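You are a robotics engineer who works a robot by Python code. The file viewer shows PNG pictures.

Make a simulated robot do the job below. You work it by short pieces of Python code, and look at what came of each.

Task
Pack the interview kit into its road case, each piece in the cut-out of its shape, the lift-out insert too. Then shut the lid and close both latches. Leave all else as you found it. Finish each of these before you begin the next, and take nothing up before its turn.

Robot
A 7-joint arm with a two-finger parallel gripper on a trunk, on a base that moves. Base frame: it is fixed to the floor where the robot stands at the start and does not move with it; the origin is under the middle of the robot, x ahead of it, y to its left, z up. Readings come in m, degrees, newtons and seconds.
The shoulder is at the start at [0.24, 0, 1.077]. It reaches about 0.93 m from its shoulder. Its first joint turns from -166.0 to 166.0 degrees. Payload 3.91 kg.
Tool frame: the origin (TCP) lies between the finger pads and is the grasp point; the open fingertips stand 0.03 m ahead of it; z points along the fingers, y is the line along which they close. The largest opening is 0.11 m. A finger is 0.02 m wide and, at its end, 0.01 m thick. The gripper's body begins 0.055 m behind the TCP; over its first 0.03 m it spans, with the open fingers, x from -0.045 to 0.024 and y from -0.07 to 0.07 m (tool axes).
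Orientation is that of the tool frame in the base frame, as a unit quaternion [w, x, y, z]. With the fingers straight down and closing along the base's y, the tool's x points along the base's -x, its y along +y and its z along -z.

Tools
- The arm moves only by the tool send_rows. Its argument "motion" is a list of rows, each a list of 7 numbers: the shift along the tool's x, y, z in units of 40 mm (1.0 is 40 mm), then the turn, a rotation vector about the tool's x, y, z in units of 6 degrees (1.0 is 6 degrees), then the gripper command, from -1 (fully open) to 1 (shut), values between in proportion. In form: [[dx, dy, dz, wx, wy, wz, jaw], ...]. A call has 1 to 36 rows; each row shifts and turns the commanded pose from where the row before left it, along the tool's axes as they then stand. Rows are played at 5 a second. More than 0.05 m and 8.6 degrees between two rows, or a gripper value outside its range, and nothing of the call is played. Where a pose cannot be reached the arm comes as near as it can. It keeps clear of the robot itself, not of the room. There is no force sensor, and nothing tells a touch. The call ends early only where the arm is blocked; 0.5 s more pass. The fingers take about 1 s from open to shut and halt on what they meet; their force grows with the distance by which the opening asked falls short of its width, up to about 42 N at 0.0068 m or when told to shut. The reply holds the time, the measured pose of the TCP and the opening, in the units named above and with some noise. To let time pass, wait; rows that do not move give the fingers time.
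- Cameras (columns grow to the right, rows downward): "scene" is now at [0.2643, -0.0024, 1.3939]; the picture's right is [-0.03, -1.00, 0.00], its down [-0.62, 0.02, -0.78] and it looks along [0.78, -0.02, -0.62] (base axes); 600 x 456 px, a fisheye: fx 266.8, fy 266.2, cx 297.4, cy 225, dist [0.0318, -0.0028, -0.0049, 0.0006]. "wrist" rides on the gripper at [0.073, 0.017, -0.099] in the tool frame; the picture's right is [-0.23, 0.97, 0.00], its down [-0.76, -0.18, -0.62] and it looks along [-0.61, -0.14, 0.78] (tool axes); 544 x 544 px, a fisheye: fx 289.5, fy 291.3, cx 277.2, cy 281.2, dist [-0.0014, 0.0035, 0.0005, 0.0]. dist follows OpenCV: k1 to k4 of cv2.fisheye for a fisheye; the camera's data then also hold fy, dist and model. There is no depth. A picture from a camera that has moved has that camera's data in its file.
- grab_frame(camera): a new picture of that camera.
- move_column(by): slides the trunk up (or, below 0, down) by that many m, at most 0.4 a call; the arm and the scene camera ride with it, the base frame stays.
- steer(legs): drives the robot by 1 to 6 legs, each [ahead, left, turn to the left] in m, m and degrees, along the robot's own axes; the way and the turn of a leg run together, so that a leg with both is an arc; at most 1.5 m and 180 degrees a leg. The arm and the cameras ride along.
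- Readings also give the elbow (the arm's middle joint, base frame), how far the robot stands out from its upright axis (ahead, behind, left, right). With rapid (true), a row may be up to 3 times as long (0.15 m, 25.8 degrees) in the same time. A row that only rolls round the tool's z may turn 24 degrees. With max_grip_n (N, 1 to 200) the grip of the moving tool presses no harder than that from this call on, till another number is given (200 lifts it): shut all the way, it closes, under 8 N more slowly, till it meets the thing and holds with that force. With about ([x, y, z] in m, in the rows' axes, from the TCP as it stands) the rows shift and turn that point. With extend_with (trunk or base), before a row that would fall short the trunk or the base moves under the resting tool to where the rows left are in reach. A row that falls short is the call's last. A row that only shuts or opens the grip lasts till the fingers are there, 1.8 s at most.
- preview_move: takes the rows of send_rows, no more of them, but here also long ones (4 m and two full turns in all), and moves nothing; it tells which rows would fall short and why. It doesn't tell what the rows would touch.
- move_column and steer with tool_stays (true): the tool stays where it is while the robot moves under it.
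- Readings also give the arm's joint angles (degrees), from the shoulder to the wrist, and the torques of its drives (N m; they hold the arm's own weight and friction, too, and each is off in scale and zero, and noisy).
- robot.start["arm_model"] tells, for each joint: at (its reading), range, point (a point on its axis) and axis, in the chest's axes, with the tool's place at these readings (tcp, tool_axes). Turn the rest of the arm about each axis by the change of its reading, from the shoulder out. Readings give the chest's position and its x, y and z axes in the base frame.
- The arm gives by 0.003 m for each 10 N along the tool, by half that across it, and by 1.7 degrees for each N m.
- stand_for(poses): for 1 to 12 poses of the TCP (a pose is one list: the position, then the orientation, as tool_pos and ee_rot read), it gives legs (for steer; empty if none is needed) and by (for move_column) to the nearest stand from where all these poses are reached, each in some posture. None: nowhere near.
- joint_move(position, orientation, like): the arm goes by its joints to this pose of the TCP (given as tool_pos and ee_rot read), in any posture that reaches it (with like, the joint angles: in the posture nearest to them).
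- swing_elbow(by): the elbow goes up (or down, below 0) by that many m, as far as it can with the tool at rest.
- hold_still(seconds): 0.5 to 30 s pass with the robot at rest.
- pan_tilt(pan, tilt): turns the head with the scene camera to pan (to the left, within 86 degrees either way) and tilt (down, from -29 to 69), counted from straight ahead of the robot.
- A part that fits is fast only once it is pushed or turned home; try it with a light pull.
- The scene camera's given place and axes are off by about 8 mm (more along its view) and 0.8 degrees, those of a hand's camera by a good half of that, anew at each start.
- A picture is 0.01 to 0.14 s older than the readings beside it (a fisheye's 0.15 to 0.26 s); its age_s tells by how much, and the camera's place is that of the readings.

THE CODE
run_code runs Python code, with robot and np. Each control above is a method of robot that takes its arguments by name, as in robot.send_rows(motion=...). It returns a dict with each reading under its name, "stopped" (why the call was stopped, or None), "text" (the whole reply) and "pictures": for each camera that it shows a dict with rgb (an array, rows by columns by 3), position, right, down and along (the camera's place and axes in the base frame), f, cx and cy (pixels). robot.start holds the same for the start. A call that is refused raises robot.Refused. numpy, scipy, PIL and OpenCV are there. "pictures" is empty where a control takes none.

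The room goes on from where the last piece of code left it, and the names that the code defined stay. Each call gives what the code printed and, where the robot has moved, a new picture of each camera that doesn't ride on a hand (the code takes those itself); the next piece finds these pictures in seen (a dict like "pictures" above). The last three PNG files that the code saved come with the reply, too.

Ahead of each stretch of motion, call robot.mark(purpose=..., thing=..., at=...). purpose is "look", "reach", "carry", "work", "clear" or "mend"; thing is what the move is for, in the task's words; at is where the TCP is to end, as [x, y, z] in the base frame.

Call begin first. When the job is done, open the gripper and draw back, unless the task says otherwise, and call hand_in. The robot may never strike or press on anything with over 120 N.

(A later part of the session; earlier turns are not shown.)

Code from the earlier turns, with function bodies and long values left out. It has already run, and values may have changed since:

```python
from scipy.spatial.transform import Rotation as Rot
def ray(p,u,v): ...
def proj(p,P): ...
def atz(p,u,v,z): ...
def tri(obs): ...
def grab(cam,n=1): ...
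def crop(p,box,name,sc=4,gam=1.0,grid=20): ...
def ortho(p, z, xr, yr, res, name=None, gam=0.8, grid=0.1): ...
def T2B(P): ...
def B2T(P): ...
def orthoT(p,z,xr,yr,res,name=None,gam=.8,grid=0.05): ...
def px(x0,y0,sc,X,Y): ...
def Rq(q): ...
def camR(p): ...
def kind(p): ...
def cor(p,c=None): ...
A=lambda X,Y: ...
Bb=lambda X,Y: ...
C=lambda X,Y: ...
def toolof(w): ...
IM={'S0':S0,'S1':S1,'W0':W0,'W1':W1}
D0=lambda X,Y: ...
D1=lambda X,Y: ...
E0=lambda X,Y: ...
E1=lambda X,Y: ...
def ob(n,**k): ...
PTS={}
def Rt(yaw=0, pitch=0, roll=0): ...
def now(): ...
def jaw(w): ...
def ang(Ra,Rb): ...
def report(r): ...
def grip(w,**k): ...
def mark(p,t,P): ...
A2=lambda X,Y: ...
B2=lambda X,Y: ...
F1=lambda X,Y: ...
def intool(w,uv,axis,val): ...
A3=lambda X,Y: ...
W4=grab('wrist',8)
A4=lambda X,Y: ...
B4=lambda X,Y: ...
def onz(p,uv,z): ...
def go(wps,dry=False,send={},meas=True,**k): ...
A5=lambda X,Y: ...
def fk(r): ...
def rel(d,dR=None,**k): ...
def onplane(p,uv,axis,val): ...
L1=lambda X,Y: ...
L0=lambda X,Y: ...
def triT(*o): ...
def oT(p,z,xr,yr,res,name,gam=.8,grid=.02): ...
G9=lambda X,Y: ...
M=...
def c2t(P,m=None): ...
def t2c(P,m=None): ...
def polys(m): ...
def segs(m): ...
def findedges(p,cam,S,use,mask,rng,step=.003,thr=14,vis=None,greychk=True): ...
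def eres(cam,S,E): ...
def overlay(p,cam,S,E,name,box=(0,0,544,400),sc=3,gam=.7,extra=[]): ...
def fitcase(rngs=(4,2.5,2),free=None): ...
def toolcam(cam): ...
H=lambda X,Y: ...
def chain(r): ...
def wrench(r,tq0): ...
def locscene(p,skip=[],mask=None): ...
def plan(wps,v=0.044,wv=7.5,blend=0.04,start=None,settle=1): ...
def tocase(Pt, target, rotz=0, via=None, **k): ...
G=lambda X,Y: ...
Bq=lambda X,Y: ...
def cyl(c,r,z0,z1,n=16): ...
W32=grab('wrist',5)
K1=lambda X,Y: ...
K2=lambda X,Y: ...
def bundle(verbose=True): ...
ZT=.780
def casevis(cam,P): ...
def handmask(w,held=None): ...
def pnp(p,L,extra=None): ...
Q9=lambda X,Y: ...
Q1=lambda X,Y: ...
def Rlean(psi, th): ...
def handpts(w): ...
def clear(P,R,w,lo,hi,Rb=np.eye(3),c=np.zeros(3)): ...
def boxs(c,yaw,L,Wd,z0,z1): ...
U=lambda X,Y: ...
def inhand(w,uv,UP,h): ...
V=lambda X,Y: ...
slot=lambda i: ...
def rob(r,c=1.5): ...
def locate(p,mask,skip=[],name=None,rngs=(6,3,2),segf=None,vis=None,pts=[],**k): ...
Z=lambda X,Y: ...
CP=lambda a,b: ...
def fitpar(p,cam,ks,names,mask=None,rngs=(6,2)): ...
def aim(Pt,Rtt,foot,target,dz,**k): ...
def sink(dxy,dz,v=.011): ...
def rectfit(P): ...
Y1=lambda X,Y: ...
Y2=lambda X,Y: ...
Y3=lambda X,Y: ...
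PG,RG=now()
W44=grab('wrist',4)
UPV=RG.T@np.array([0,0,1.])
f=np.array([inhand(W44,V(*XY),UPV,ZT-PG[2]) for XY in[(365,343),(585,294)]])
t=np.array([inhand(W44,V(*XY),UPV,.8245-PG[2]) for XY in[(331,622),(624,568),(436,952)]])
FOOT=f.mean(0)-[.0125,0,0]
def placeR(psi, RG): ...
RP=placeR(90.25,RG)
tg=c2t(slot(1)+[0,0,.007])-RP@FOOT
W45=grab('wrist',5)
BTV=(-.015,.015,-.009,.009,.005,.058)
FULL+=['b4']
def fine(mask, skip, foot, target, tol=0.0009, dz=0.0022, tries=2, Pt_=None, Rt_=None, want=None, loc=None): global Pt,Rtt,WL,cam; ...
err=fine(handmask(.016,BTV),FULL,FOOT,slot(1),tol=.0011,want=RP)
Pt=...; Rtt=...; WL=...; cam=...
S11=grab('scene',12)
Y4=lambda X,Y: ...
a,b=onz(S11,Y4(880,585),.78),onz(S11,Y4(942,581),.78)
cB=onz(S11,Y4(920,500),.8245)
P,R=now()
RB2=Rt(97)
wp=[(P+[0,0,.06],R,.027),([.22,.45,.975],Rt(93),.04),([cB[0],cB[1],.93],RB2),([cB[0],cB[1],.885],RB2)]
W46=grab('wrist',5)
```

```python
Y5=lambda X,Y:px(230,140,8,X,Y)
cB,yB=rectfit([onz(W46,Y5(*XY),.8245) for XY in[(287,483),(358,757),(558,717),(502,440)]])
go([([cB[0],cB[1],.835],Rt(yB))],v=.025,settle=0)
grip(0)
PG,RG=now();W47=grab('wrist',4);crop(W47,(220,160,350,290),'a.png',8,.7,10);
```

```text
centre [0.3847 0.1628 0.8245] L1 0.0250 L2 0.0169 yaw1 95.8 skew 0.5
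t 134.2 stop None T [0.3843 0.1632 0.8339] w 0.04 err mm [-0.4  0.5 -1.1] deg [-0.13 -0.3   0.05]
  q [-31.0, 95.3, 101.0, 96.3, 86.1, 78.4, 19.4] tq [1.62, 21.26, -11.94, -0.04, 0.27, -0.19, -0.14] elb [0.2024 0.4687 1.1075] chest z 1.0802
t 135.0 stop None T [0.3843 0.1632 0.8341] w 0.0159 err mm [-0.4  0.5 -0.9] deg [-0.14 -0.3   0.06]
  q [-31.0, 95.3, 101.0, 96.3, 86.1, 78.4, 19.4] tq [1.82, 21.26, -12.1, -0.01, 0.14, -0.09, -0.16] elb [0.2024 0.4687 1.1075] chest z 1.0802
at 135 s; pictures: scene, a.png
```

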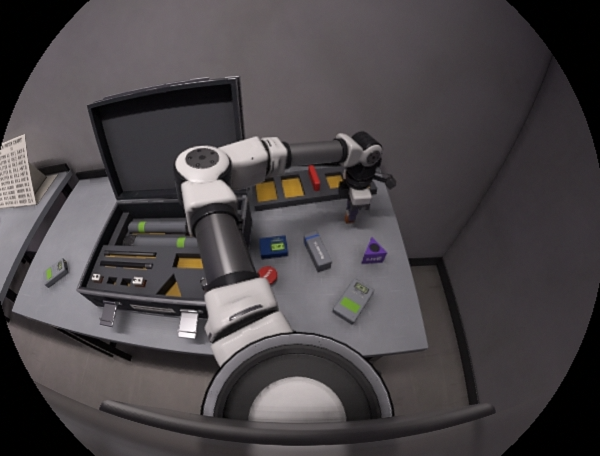

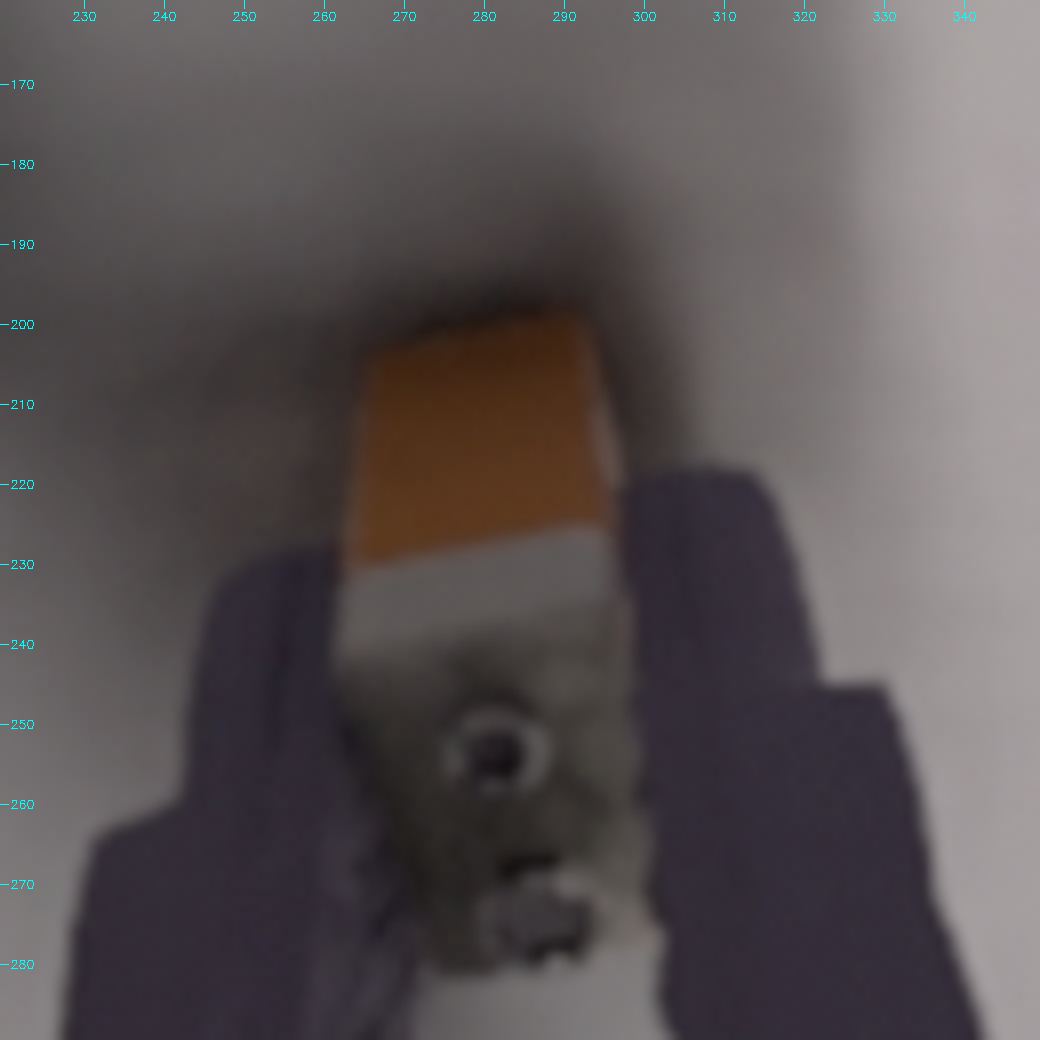

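```python
UPV=RG.T@np.array([0,0,1.])
f=np.array([inhand(W47,V(*XY),UPV,ZT-PG[2]) for XY in[(366,355),(588,304)]]);print(f,inhand(W47,V(436,980),UPV,.8245-PG[2]))
FOOT=f.mean(0)-[.0124,0,0];print(FOOT)
RP=placeR(90.25,RG);tg=c2t(slot(2)+[0,0,.007])-RP@FOOT;FULL+=['b1']
wp=[(PG+[0,0,.07],RG),([.24,.38,.985],RP),([tg[0]+.005,tg[1]-.04,.975],RP),(tg+[0,0,.025],RP),(tg,RP)]
mark('carry','battery',tg)
go(wp,blend=.04)
WL=grab('wrist',5)
Pt,Rtt,cam=locate(WL,handmask(.016,BTV),FULL,'b.png');print('foot',t2c(Pt+Rtt@FOOT),slot(2))
err=fine(handmask(.016,BTV),FULL,FOOT,slot(2),tol=.0012)
overlay(WL,cam,segs(M)[0],None,'a.png',box=(180,120,380,320),sc=4,extra=[boxs(Pt+Rtt@FOOT,90.25,.025,.016,(Pt+Rtt@FOOT)[2],(Pt+Rtt@FOOT)[2]+.0445)])
```

```text
[[ 0.0116 -0.0091  0.0542]
 [ 0.0119  0.008   0.0541]] [-0.0131 -0.009   0.0096]
[-0.0007 -0.0005  0.0541]
t 139.3 stop None T [0.1282 0.7757 0.9286] w 0.0159 err mm [ 1.2 -1.9  2. ] deg [ 0.31 -0.04 -0.24]
  q [-110.6, 92.5, 84.0, 97.5, 86.8, 95.2, 102.4] tq [0.97, 21.35, -12.86, 0.53, 0.14, -0.23, -0.19] elb [-0.2162  0.6615  1.0983] chest z 1.0781
locate n 51 mad 0.14 jit [ 0.5  2.4 -2.1  0.7  0.4 -2.3] tool(case) [0.1282 0.7767 0.9316] rot [89.88 -0.38  0.1 ]
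foot [0.1291 0.7775 0.8775] [0.1283 0.7786 0.8655]
move mm [-0.9  1.1 -9.9] deg [0 0 0]
t 140.0 stop None T [0.1265 0.7776 0.92  ] w 0.0159 err mm [-0.8  0.8  1.2] deg [-0.03 -0.03  0.04]
  q [-110.8, 91.8, 84.7, 97.6, 87.6, 94.6, 102.6] tq [1.29, 20.98, -12.49, 1.02, 0.17, -0.18, -0.18] elb [-0.2171  0.6637  1.0921] chest z 1.0781
locate n 46 mad 0.13 jit [-0.1  0.2 -1.2  0.2 -0.3 -0.6] tool(case) [0.127  0.7774 0.921 ] rot [89.82 -0.39  0.1 ]
left mm [ 0.3  0.4 -1.4]
at 140 s; pictures: scene, b.png, a.png
```

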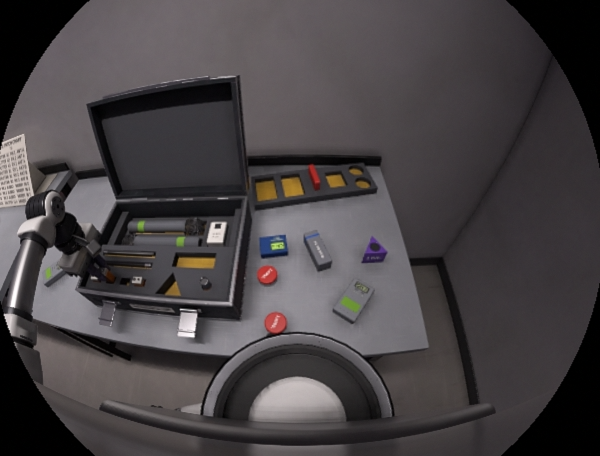

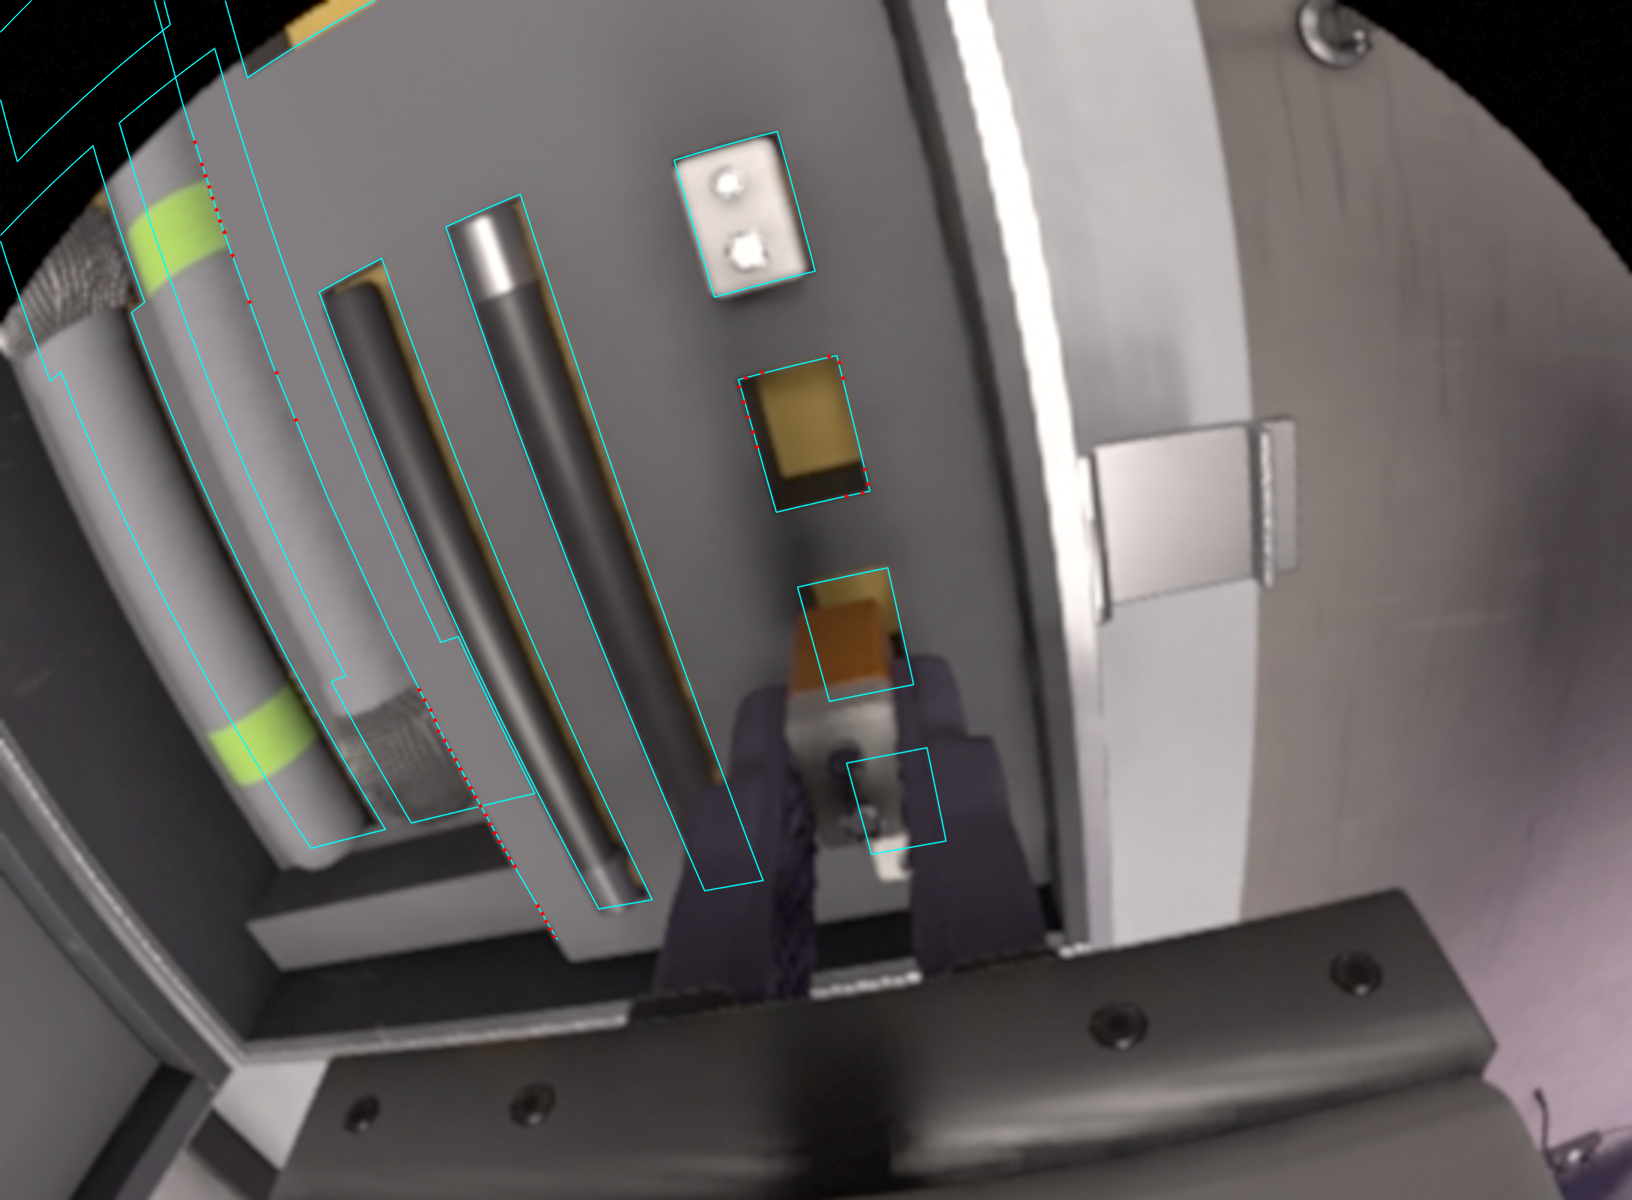

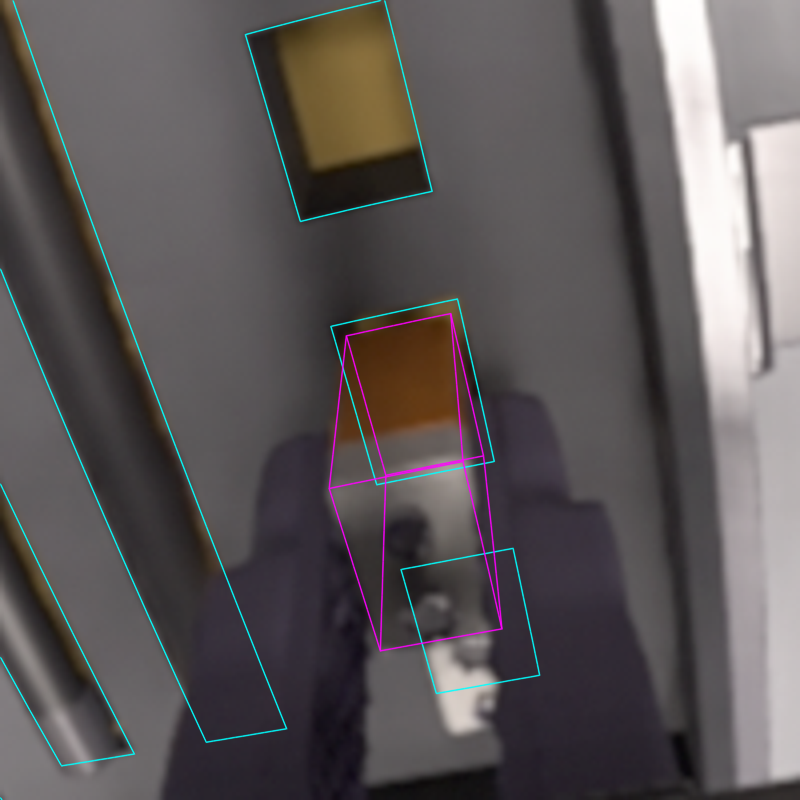

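```python
sink(err[:2]*.7,-err[2]+.0215)
WL=grab('wrist',3);Pt,Rtt,cam=locate(WL,handmask(.016,BTV),FULL,'a.png',box=(180,120,380,320),sc=4);print('foot',t2c(Pt+Rtt@FOOT))
assert (Pt+Rtt@FOOT)[2]<.85
mark('clear','battery',[0.127,0.778,0.96]);grip(0.027);FULL+=['b2']
print('ts',[B2T(PTS[k]) for k in('ts1','ts2','ts3')])
zt=B2T(PTS['ts2'])[2]
cT,yT=rectfit([onz(W4,K2(*XY),zt) for XY in[(137,540),(420,848),(357,921),(85,630)]])
print(onz(W4,K2(228,484),.78),onz(W4,K2(485,770),.78),onz(W46,H(1352,750),.78),onz(W46,H(1403,816),zt))
```

```text
t 141.1 stop None T [0.1263 0.7777 0.8965] w 0.0159 err mm [-0.5 -0.1 -0.5] deg [0.04 0.03 0.07]
  q [-110.8, 90.3, 86.7, 97.7, 89.4, 92.8, 102.6] tq [1.37, 20.71, -12.78, 1.3, 0.15, -0.2, -0.13] elb [-0.2196  0.6652  1.0816] chest z 1.0781
locate n 40 mad 0.16 jit [-1.4  1.5 -0.6  0.1 -0.7 -1. ] tool(case) [0.1284 0.7785 0.8979] rot [89.9  -0.4   0.15]
foot [0.1293 0.7793 0.8438]
t 141.9 stop None T [0.1263 0.7776 0.8966] w 0.0267 err mm [-0.5 -0.2 -0.4] deg [0.04 0.02 0.07]
  q [-110.8, 90.3, 86.7, 97.7, 89.4, 92.8, 102.6] tq [1.74, 20.88, -12.44, 0.52, 0.12, -0.11, -0.15] elb [-0.2196  0.6652  1.0816] chest z 1.0781
ts [array([0.296 , 0.2929, 0.7839]), array([0.2978, 0.2893, 0.8136]), array([0.3087, 0.2568, 0.8157])]
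centre [0.271  0.2591 0.8136] L1 0.1047 L2 0.0367 yaw1 19.5 skew -1.4
[0.2169 0.2604 0.78  ] [0.3131 0.2945 0.78  ] [0.2264 0.2314 0.78  ] [0.2247 0.2331 0.8136]
at 142 s; pictures: scene, a.png
```

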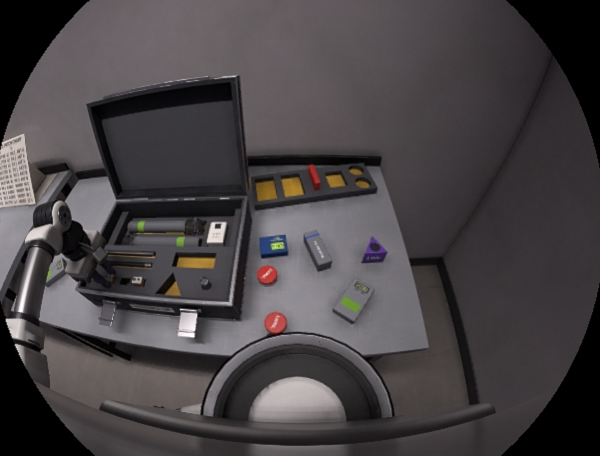

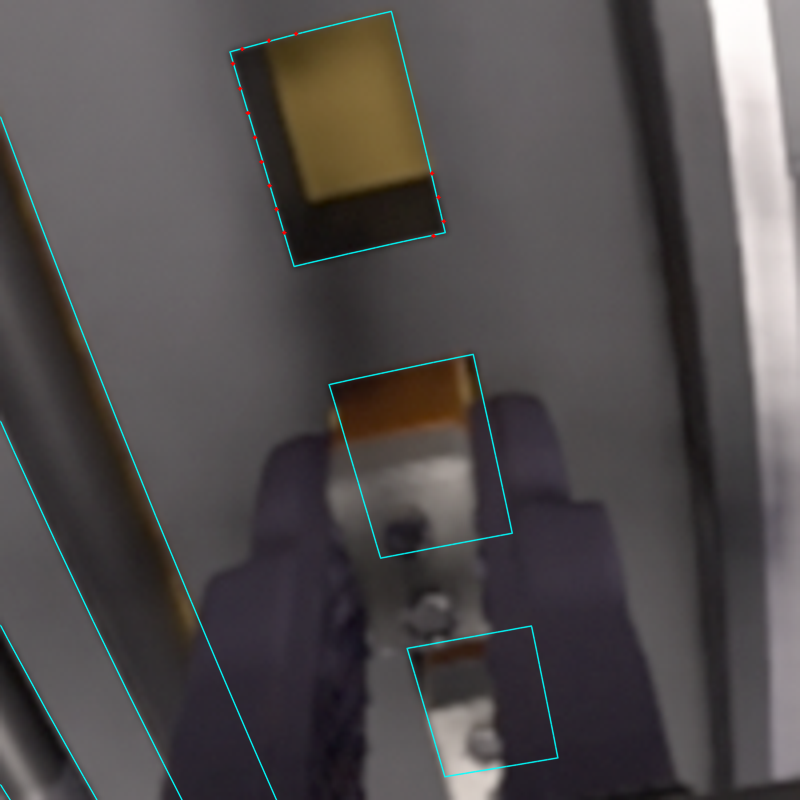

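```python
P,R=now()
wp=[(P+[0,0,.06],R,.027),([.21,.45,.965],Rt(45),.065),([.271,.261,.935],Rt(19.5)),([.271,.261,.885],Rt(19.5))]
mark('reach','plug-on transmitter',[.271,.261,.831])
go(wp,blend=.04)
W48=grab('wrist',5);IM['W48']=W48;crop(W48,(0,0,544,420),'a.png',3,.75);oT(W48,.816,(.19,.35),(.20,.32),.0002,'b.png');
```

```text
t 145.6 stop None T [0.2727 0.2624 0.8858] w 0.0646 err mm [1.7 1.4 0.8] deg [-0.15  0.07  0.14]
  q [-54.9, 94.0, 90.2, 123.8, 86.7, 87.5, 91.2] tq [1.39, 16.79, -11.52, 0.43, 0.16, -0.21, -0.18] elb [0.1119 0.5869 1.105 ] chest z 1.0776
at 146 s; pictures: scene, a.png, b.png
```

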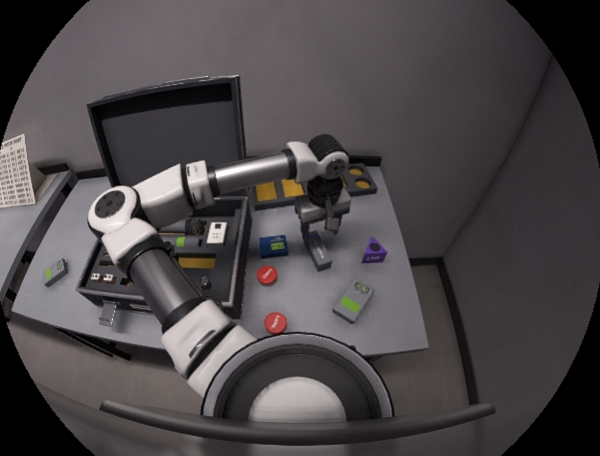

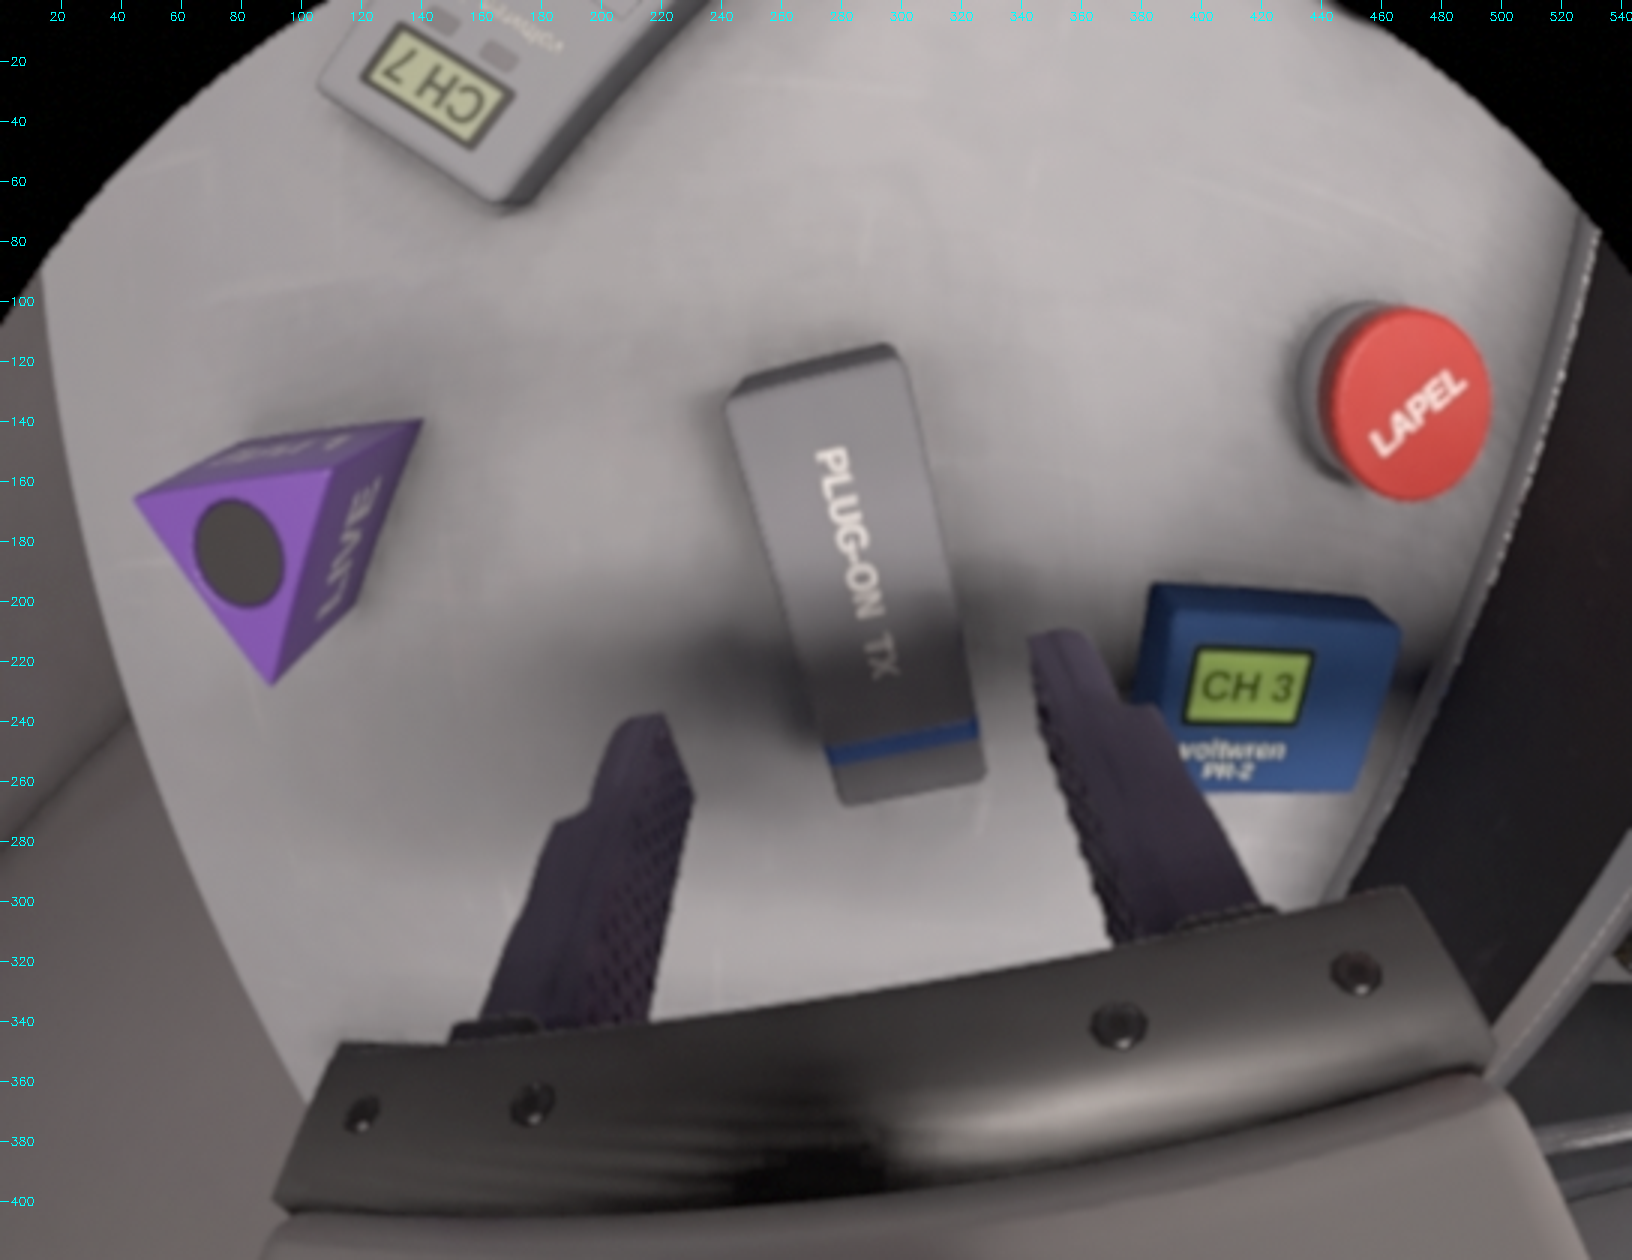

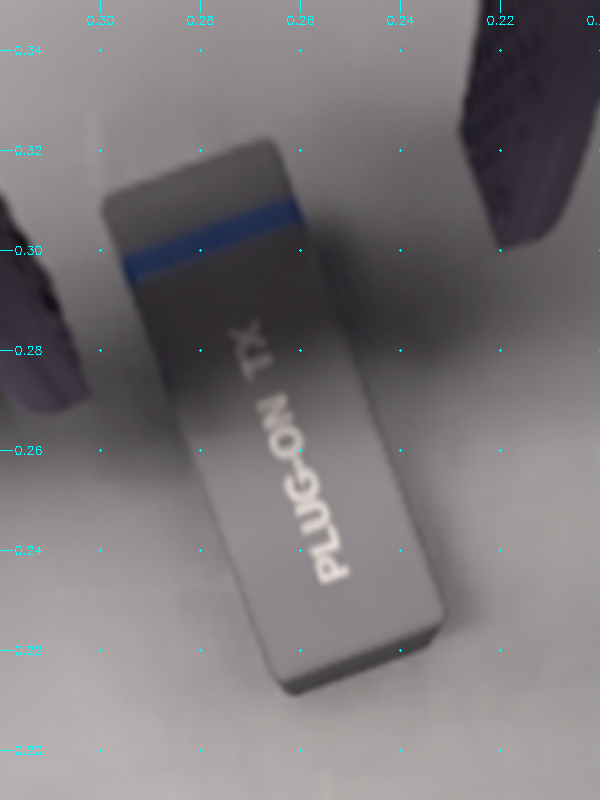

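```python
go([([.2683,.2651,.8305],Rt(19.85))],v=.027,settle=0)
grip(0)
PG,RG=now();W49=grab('wrist',4);crop(W49,(190,100,370,340),'a.png',5,.7,10);
```

```text
t 146.9 stop None T [0.2702 0.266  0.8313] w 0.0646 err mm [1.9 0.9 0.8] deg [-0.15  0.09 -0.27]
  q [-55.2, 90.6, 97.3, 124.1, 93.6, 83.5, 90.9] tq [1.41, 16.23, -10.66, 1.72, 0.21, -0.18, -0.18] elb [0.1139 0.5872 1.0754] chest z 1.0776
t 148.0 stop None T [0.2688 0.266  0.8307] w 0.0374 err mm [0.5 0.9 0.2] deg [-0.04  0.07  0.04]
  q [-55.2, 90.6, 97.3, 124.1, 93.6, 83.5, 90.6] tq [1.89, 16.46, -11.05, 1.15, 0.1, -0.07, -0.16] elb [0.1132 0.5895 1.0772] chest z 1.0776
at 148 s; pictures: scene, a.png
```

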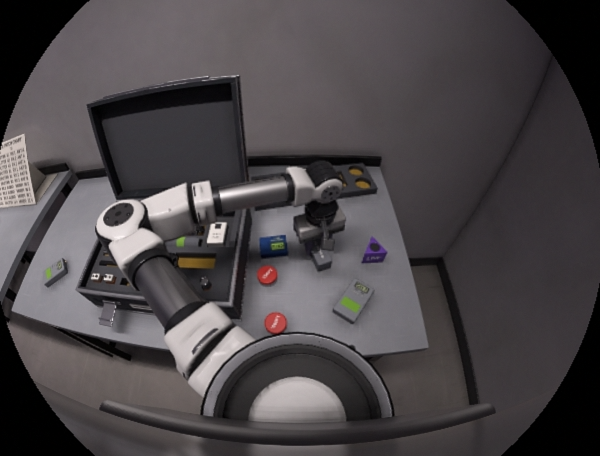

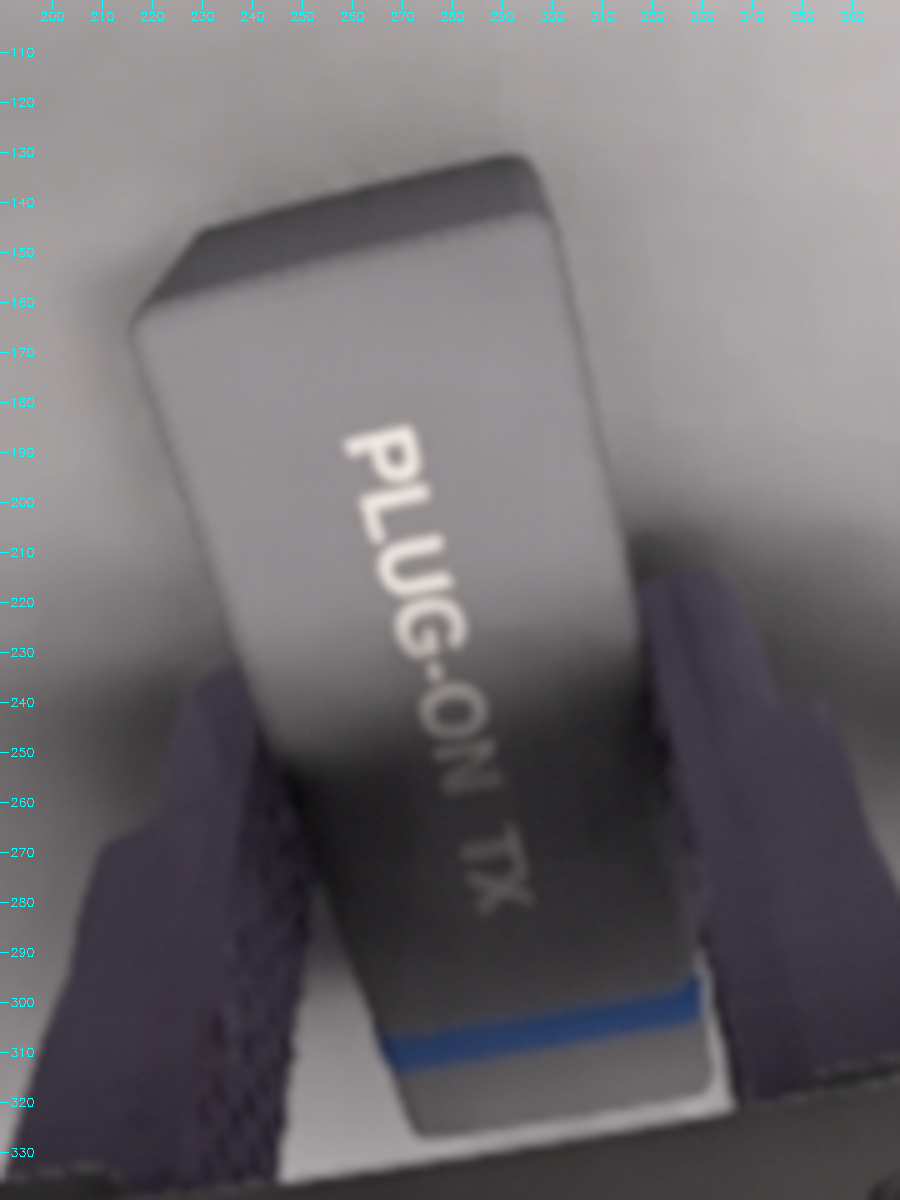

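```python
UPV=RG.T@np.array([0,0,1.]);X1=lambda X,Y:px(190,100,5,X,Y)
t=np.array([inhand(W49,X1(*XY),UPV,.815-PG[2]) for XY in[(123,318),(556,205),(716,1093),(418,1143)]]);f=np.array([inhand(W49,X1(*XY),UPV,ZT+.001-PG[2]) for XY in[(200,232),(530,150)]]);print(t,f)
FOOT=t.mean(0)-UPV*.035;FOOT[0]=(t[2:,0].mean()+(t[:2,0].mean()+f[:,0].mean())/2)/2;print(FOOT)
TXC=np.array([(M['tx0']+M['tx1'])/2,(M['txb0']+M['txb1'])/2,M['ZF']])
RP=placeR(90.25,RG);tg=c2t(TXC+[0,0,.007])-RP@FOOT
wp=[(PG+[0,0,.06],RG),([.24,.36,.975],Rt(50)),([tg[0],tg[1]-.02,.965],RP),(tg+[0,0,.02],RP),(tg,RP)]
mark('carry','plug-on transmitter',tg)
go(wp,blend=.035)
WL=grab('wrist',5);TXH=(-.053,.053,-.019,.019,.014,.052)
Pt,Rtt,cam=locate(WL,handmask(.0374,TXH),FULL,'a.png');print('foot',t2c(Pt+Rtt@FOOT),TXC)
```

```text
[[ 0.052  -0.02    0.0158]
 [ 0.0526  0.0184  0.0158]
 [-0.0535  0.0182  0.0156]
 [-0.0536 -0.0196  0.0156]] [[ 0.052  -0.0185  0.0498]
 [ 0.0522  0.0179  0.0498]]
[-0.0007 -0.0008  0.0507]
t 151.3 stop None T [0.1978 0.5559 0.9244] w 0.0374 err mm [ 1.8 -3.3  1.3] deg [ 0.03  0.01 -0.17]
  q [-99.0, 94.6, 85.7, 123.1, 83.9, 91.0, 65.2] tq [1.05, 17.42, -12.01, -0.64, 0.13, -0.1, -0.11] elb [-0.1461  0.6766  1.1187] chest z 1.088
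locate n 53 mad 0.15 jit [-0.8 -0.3  0.4 -0.5 -0.2 -0.1] tool(case) [0.1981 0.5559 0.924 ] rot [89.83 -0.03 -0.02]
foot [0.1989 0.5566 0.8733] [0.1963 0.5599 0.8655]
at 151 s; pictures: scene, a.png
```

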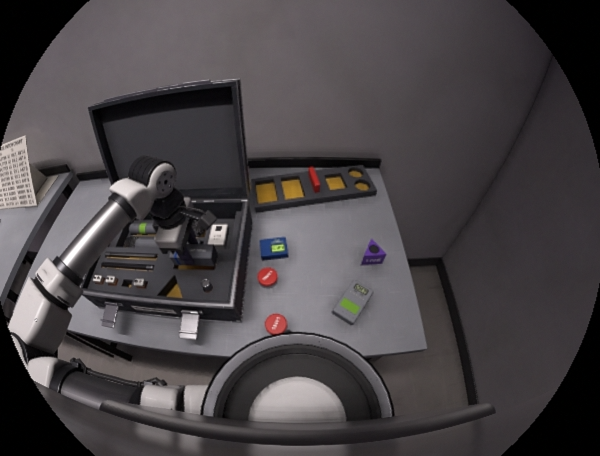

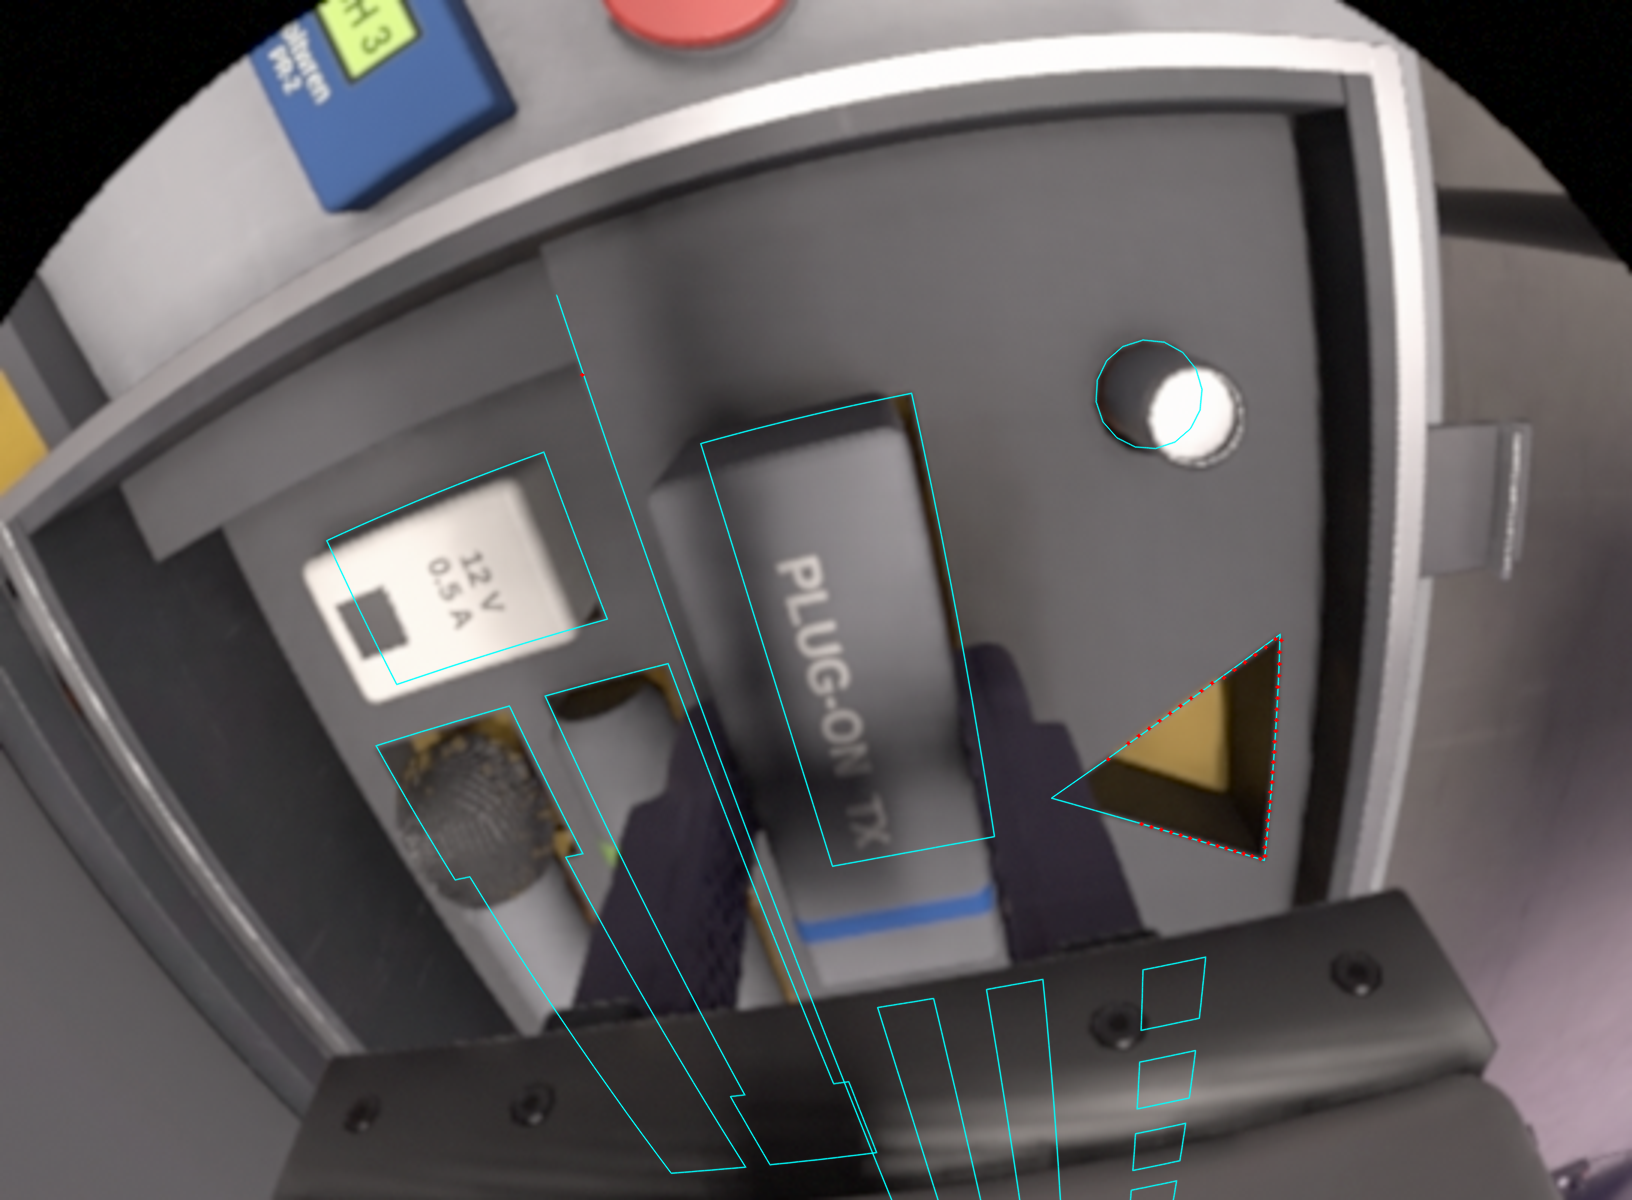

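```python
t=np.array([inhand(W49,X1(*XY),UPV,.8175-PG[2]) for XY in[(123,318),(556,205),(716,1093),(418,1143)]]);print(t)
FOOT[0]=.0009;WTX=WL;camTX=cam
err=fine(handmask(.0374,TXH),FULL,FOOT,TXC,tol=.001,want=RP)
overlay(WL,cam,segs(M)[0],None,'a.png',box=(190,100,370,300),sc=6,gam=.55)
```

```text
[[ 0.0526 -0.0193  0.0133]
 [ 0.0531  0.0183  0.0133]
 [-0.0508  0.0181  0.0131]
 [-0.051  -0.0189  0.0131]]
move mm [-2.6  4.9 -5.7] deg [-0.06  0.01  0.17]
t 152.0 stop None T [0.1942 0.5622 0.9186] w 0.0374 err mm [-1.   1.3 -0.2] deg [ 0.1  -0.03 -0.21]
  q [-100.0, 94.0, 85.6, 123.1, 84.4, 91.4, 66.2] tq [1.98, 16.57, -11.8, 0.36, 0.25, -0.07, -0.22] elb [-0.1502  0.6752  1.1119] chest z 1.0836
locate n 56 mad 0.12 jit [-1.  -0.3  0.2 -0.2  0.3 -1.3] tool(case) [0.1947 0.562  0.9183] rot [89.86 -0.06 -0.01]
left mm [ 0.8 -1.2 -2.1]
move mm [ 0.9 -1.1  0.1] deg [-0.08  0.05  0.14]
t 152.6 stop None T [0.1954 0.5603 0.9198] w 0.0374 err mm [ 0.4 -0.8  1.1] deg [ 0.01 -0.03  0.42]
  q [-99.8, 94.0, 85.7, 123.0, 84.3, 91.4, 65.5] tq [1.44, 16.64, -11.85, 0.0, 0.19, -0.18, -0.19] elb [-0.1499  0.6747  1.1089] chest z 1.0836
locate n 51 mad 0.11 jit [-0.  -0.4  1.  -0.5 -0.1  0.1] tool(case) [0.1951 0.5608 0.9188] rot [90.35 -0.02 -0.05]
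left mm [ 0.4  0.  -2.7]
at 153 s; pictures: scene, a.png
```

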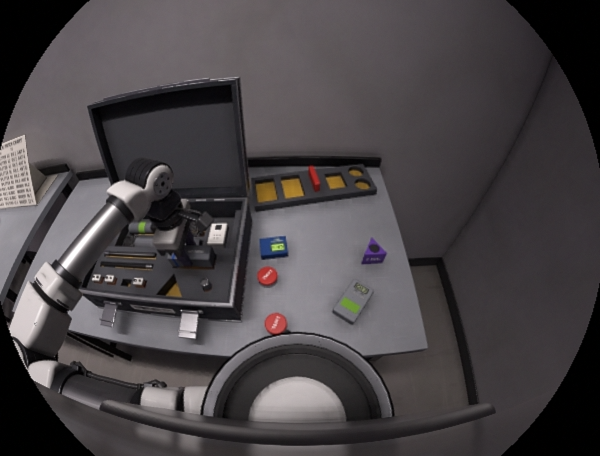

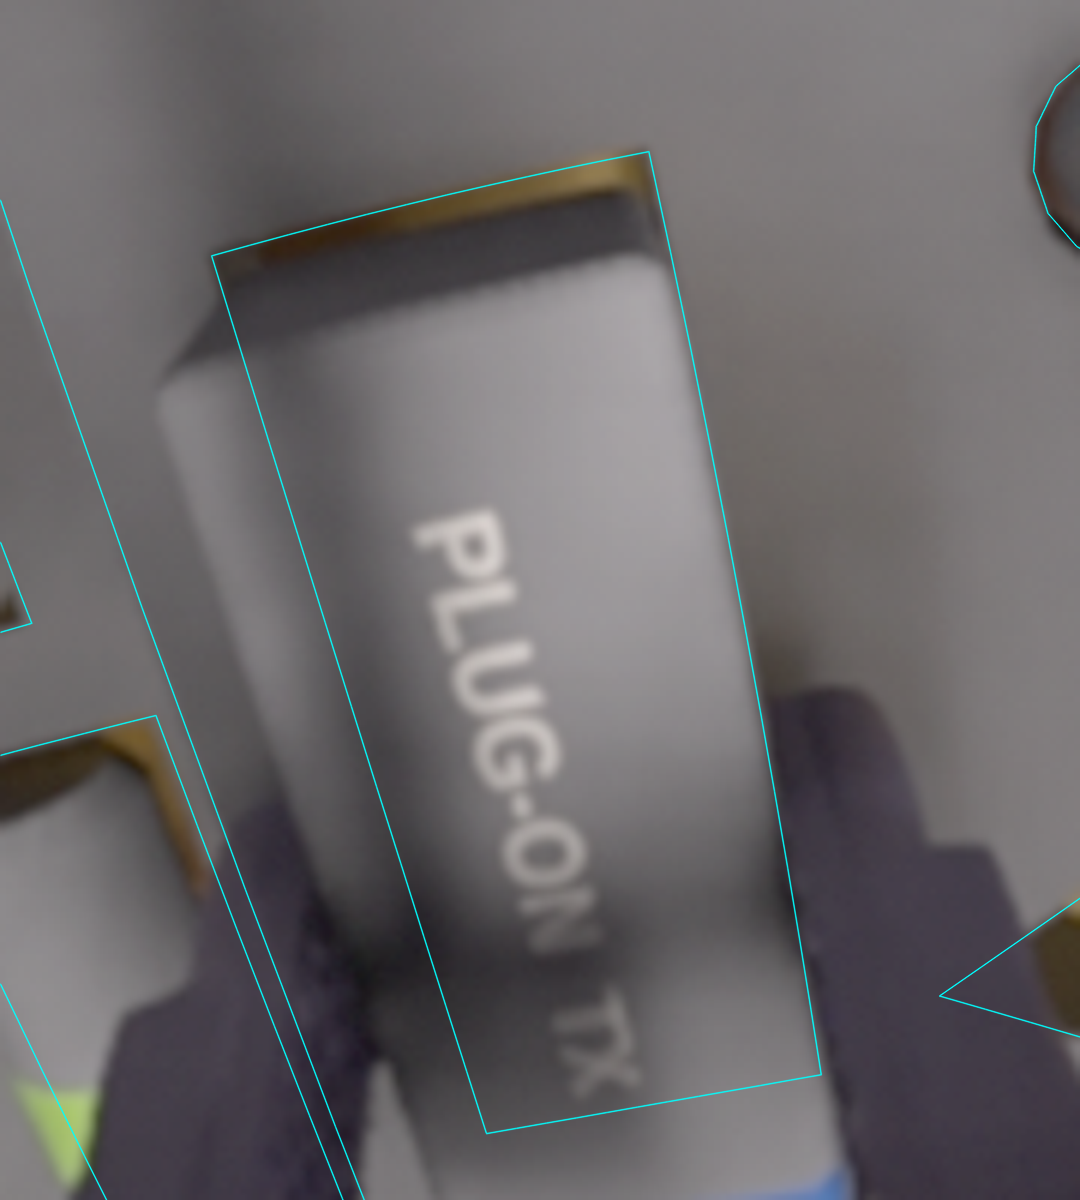

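```python
sink([.0002,-.0005],.0205)
WL=grab('wrist',3);Pt,Rtt,cam=locate(WL,handmask(.0374,TXH),FULL,'a.png',box=(190,100,370,340),sc=4,gam=.55);print('foot',t2c(Pt+Rtt@FOOT))
```

```text
t 153.3 stop None T [0.1951 0.5599 0.8977] w 0.0374 err mm [-0.5  0.1 -1.6] deg [ 0.11 -0.08 -0.05]
  q [-99.7, 92.6, 88.3, 123.4, 87.0, 89.8, 65.2] tq [1.85, 17.13, -11.83, 0.72, 0.18, -0.18, -0.2] elb [-0.1462  0.6761  1.1037] chest z 1.0835
locate n 43 mad 0.12 jit [ 0.   2.3 -1.6 -1.4  0.7 -0.4] tool(case) [0.1947 0.5609 0.9004] rot [90.35 -0.09  0.11]
foot [0.1956 0.5601 0.8498]
at 153 s; pictures: scene, a.png
```

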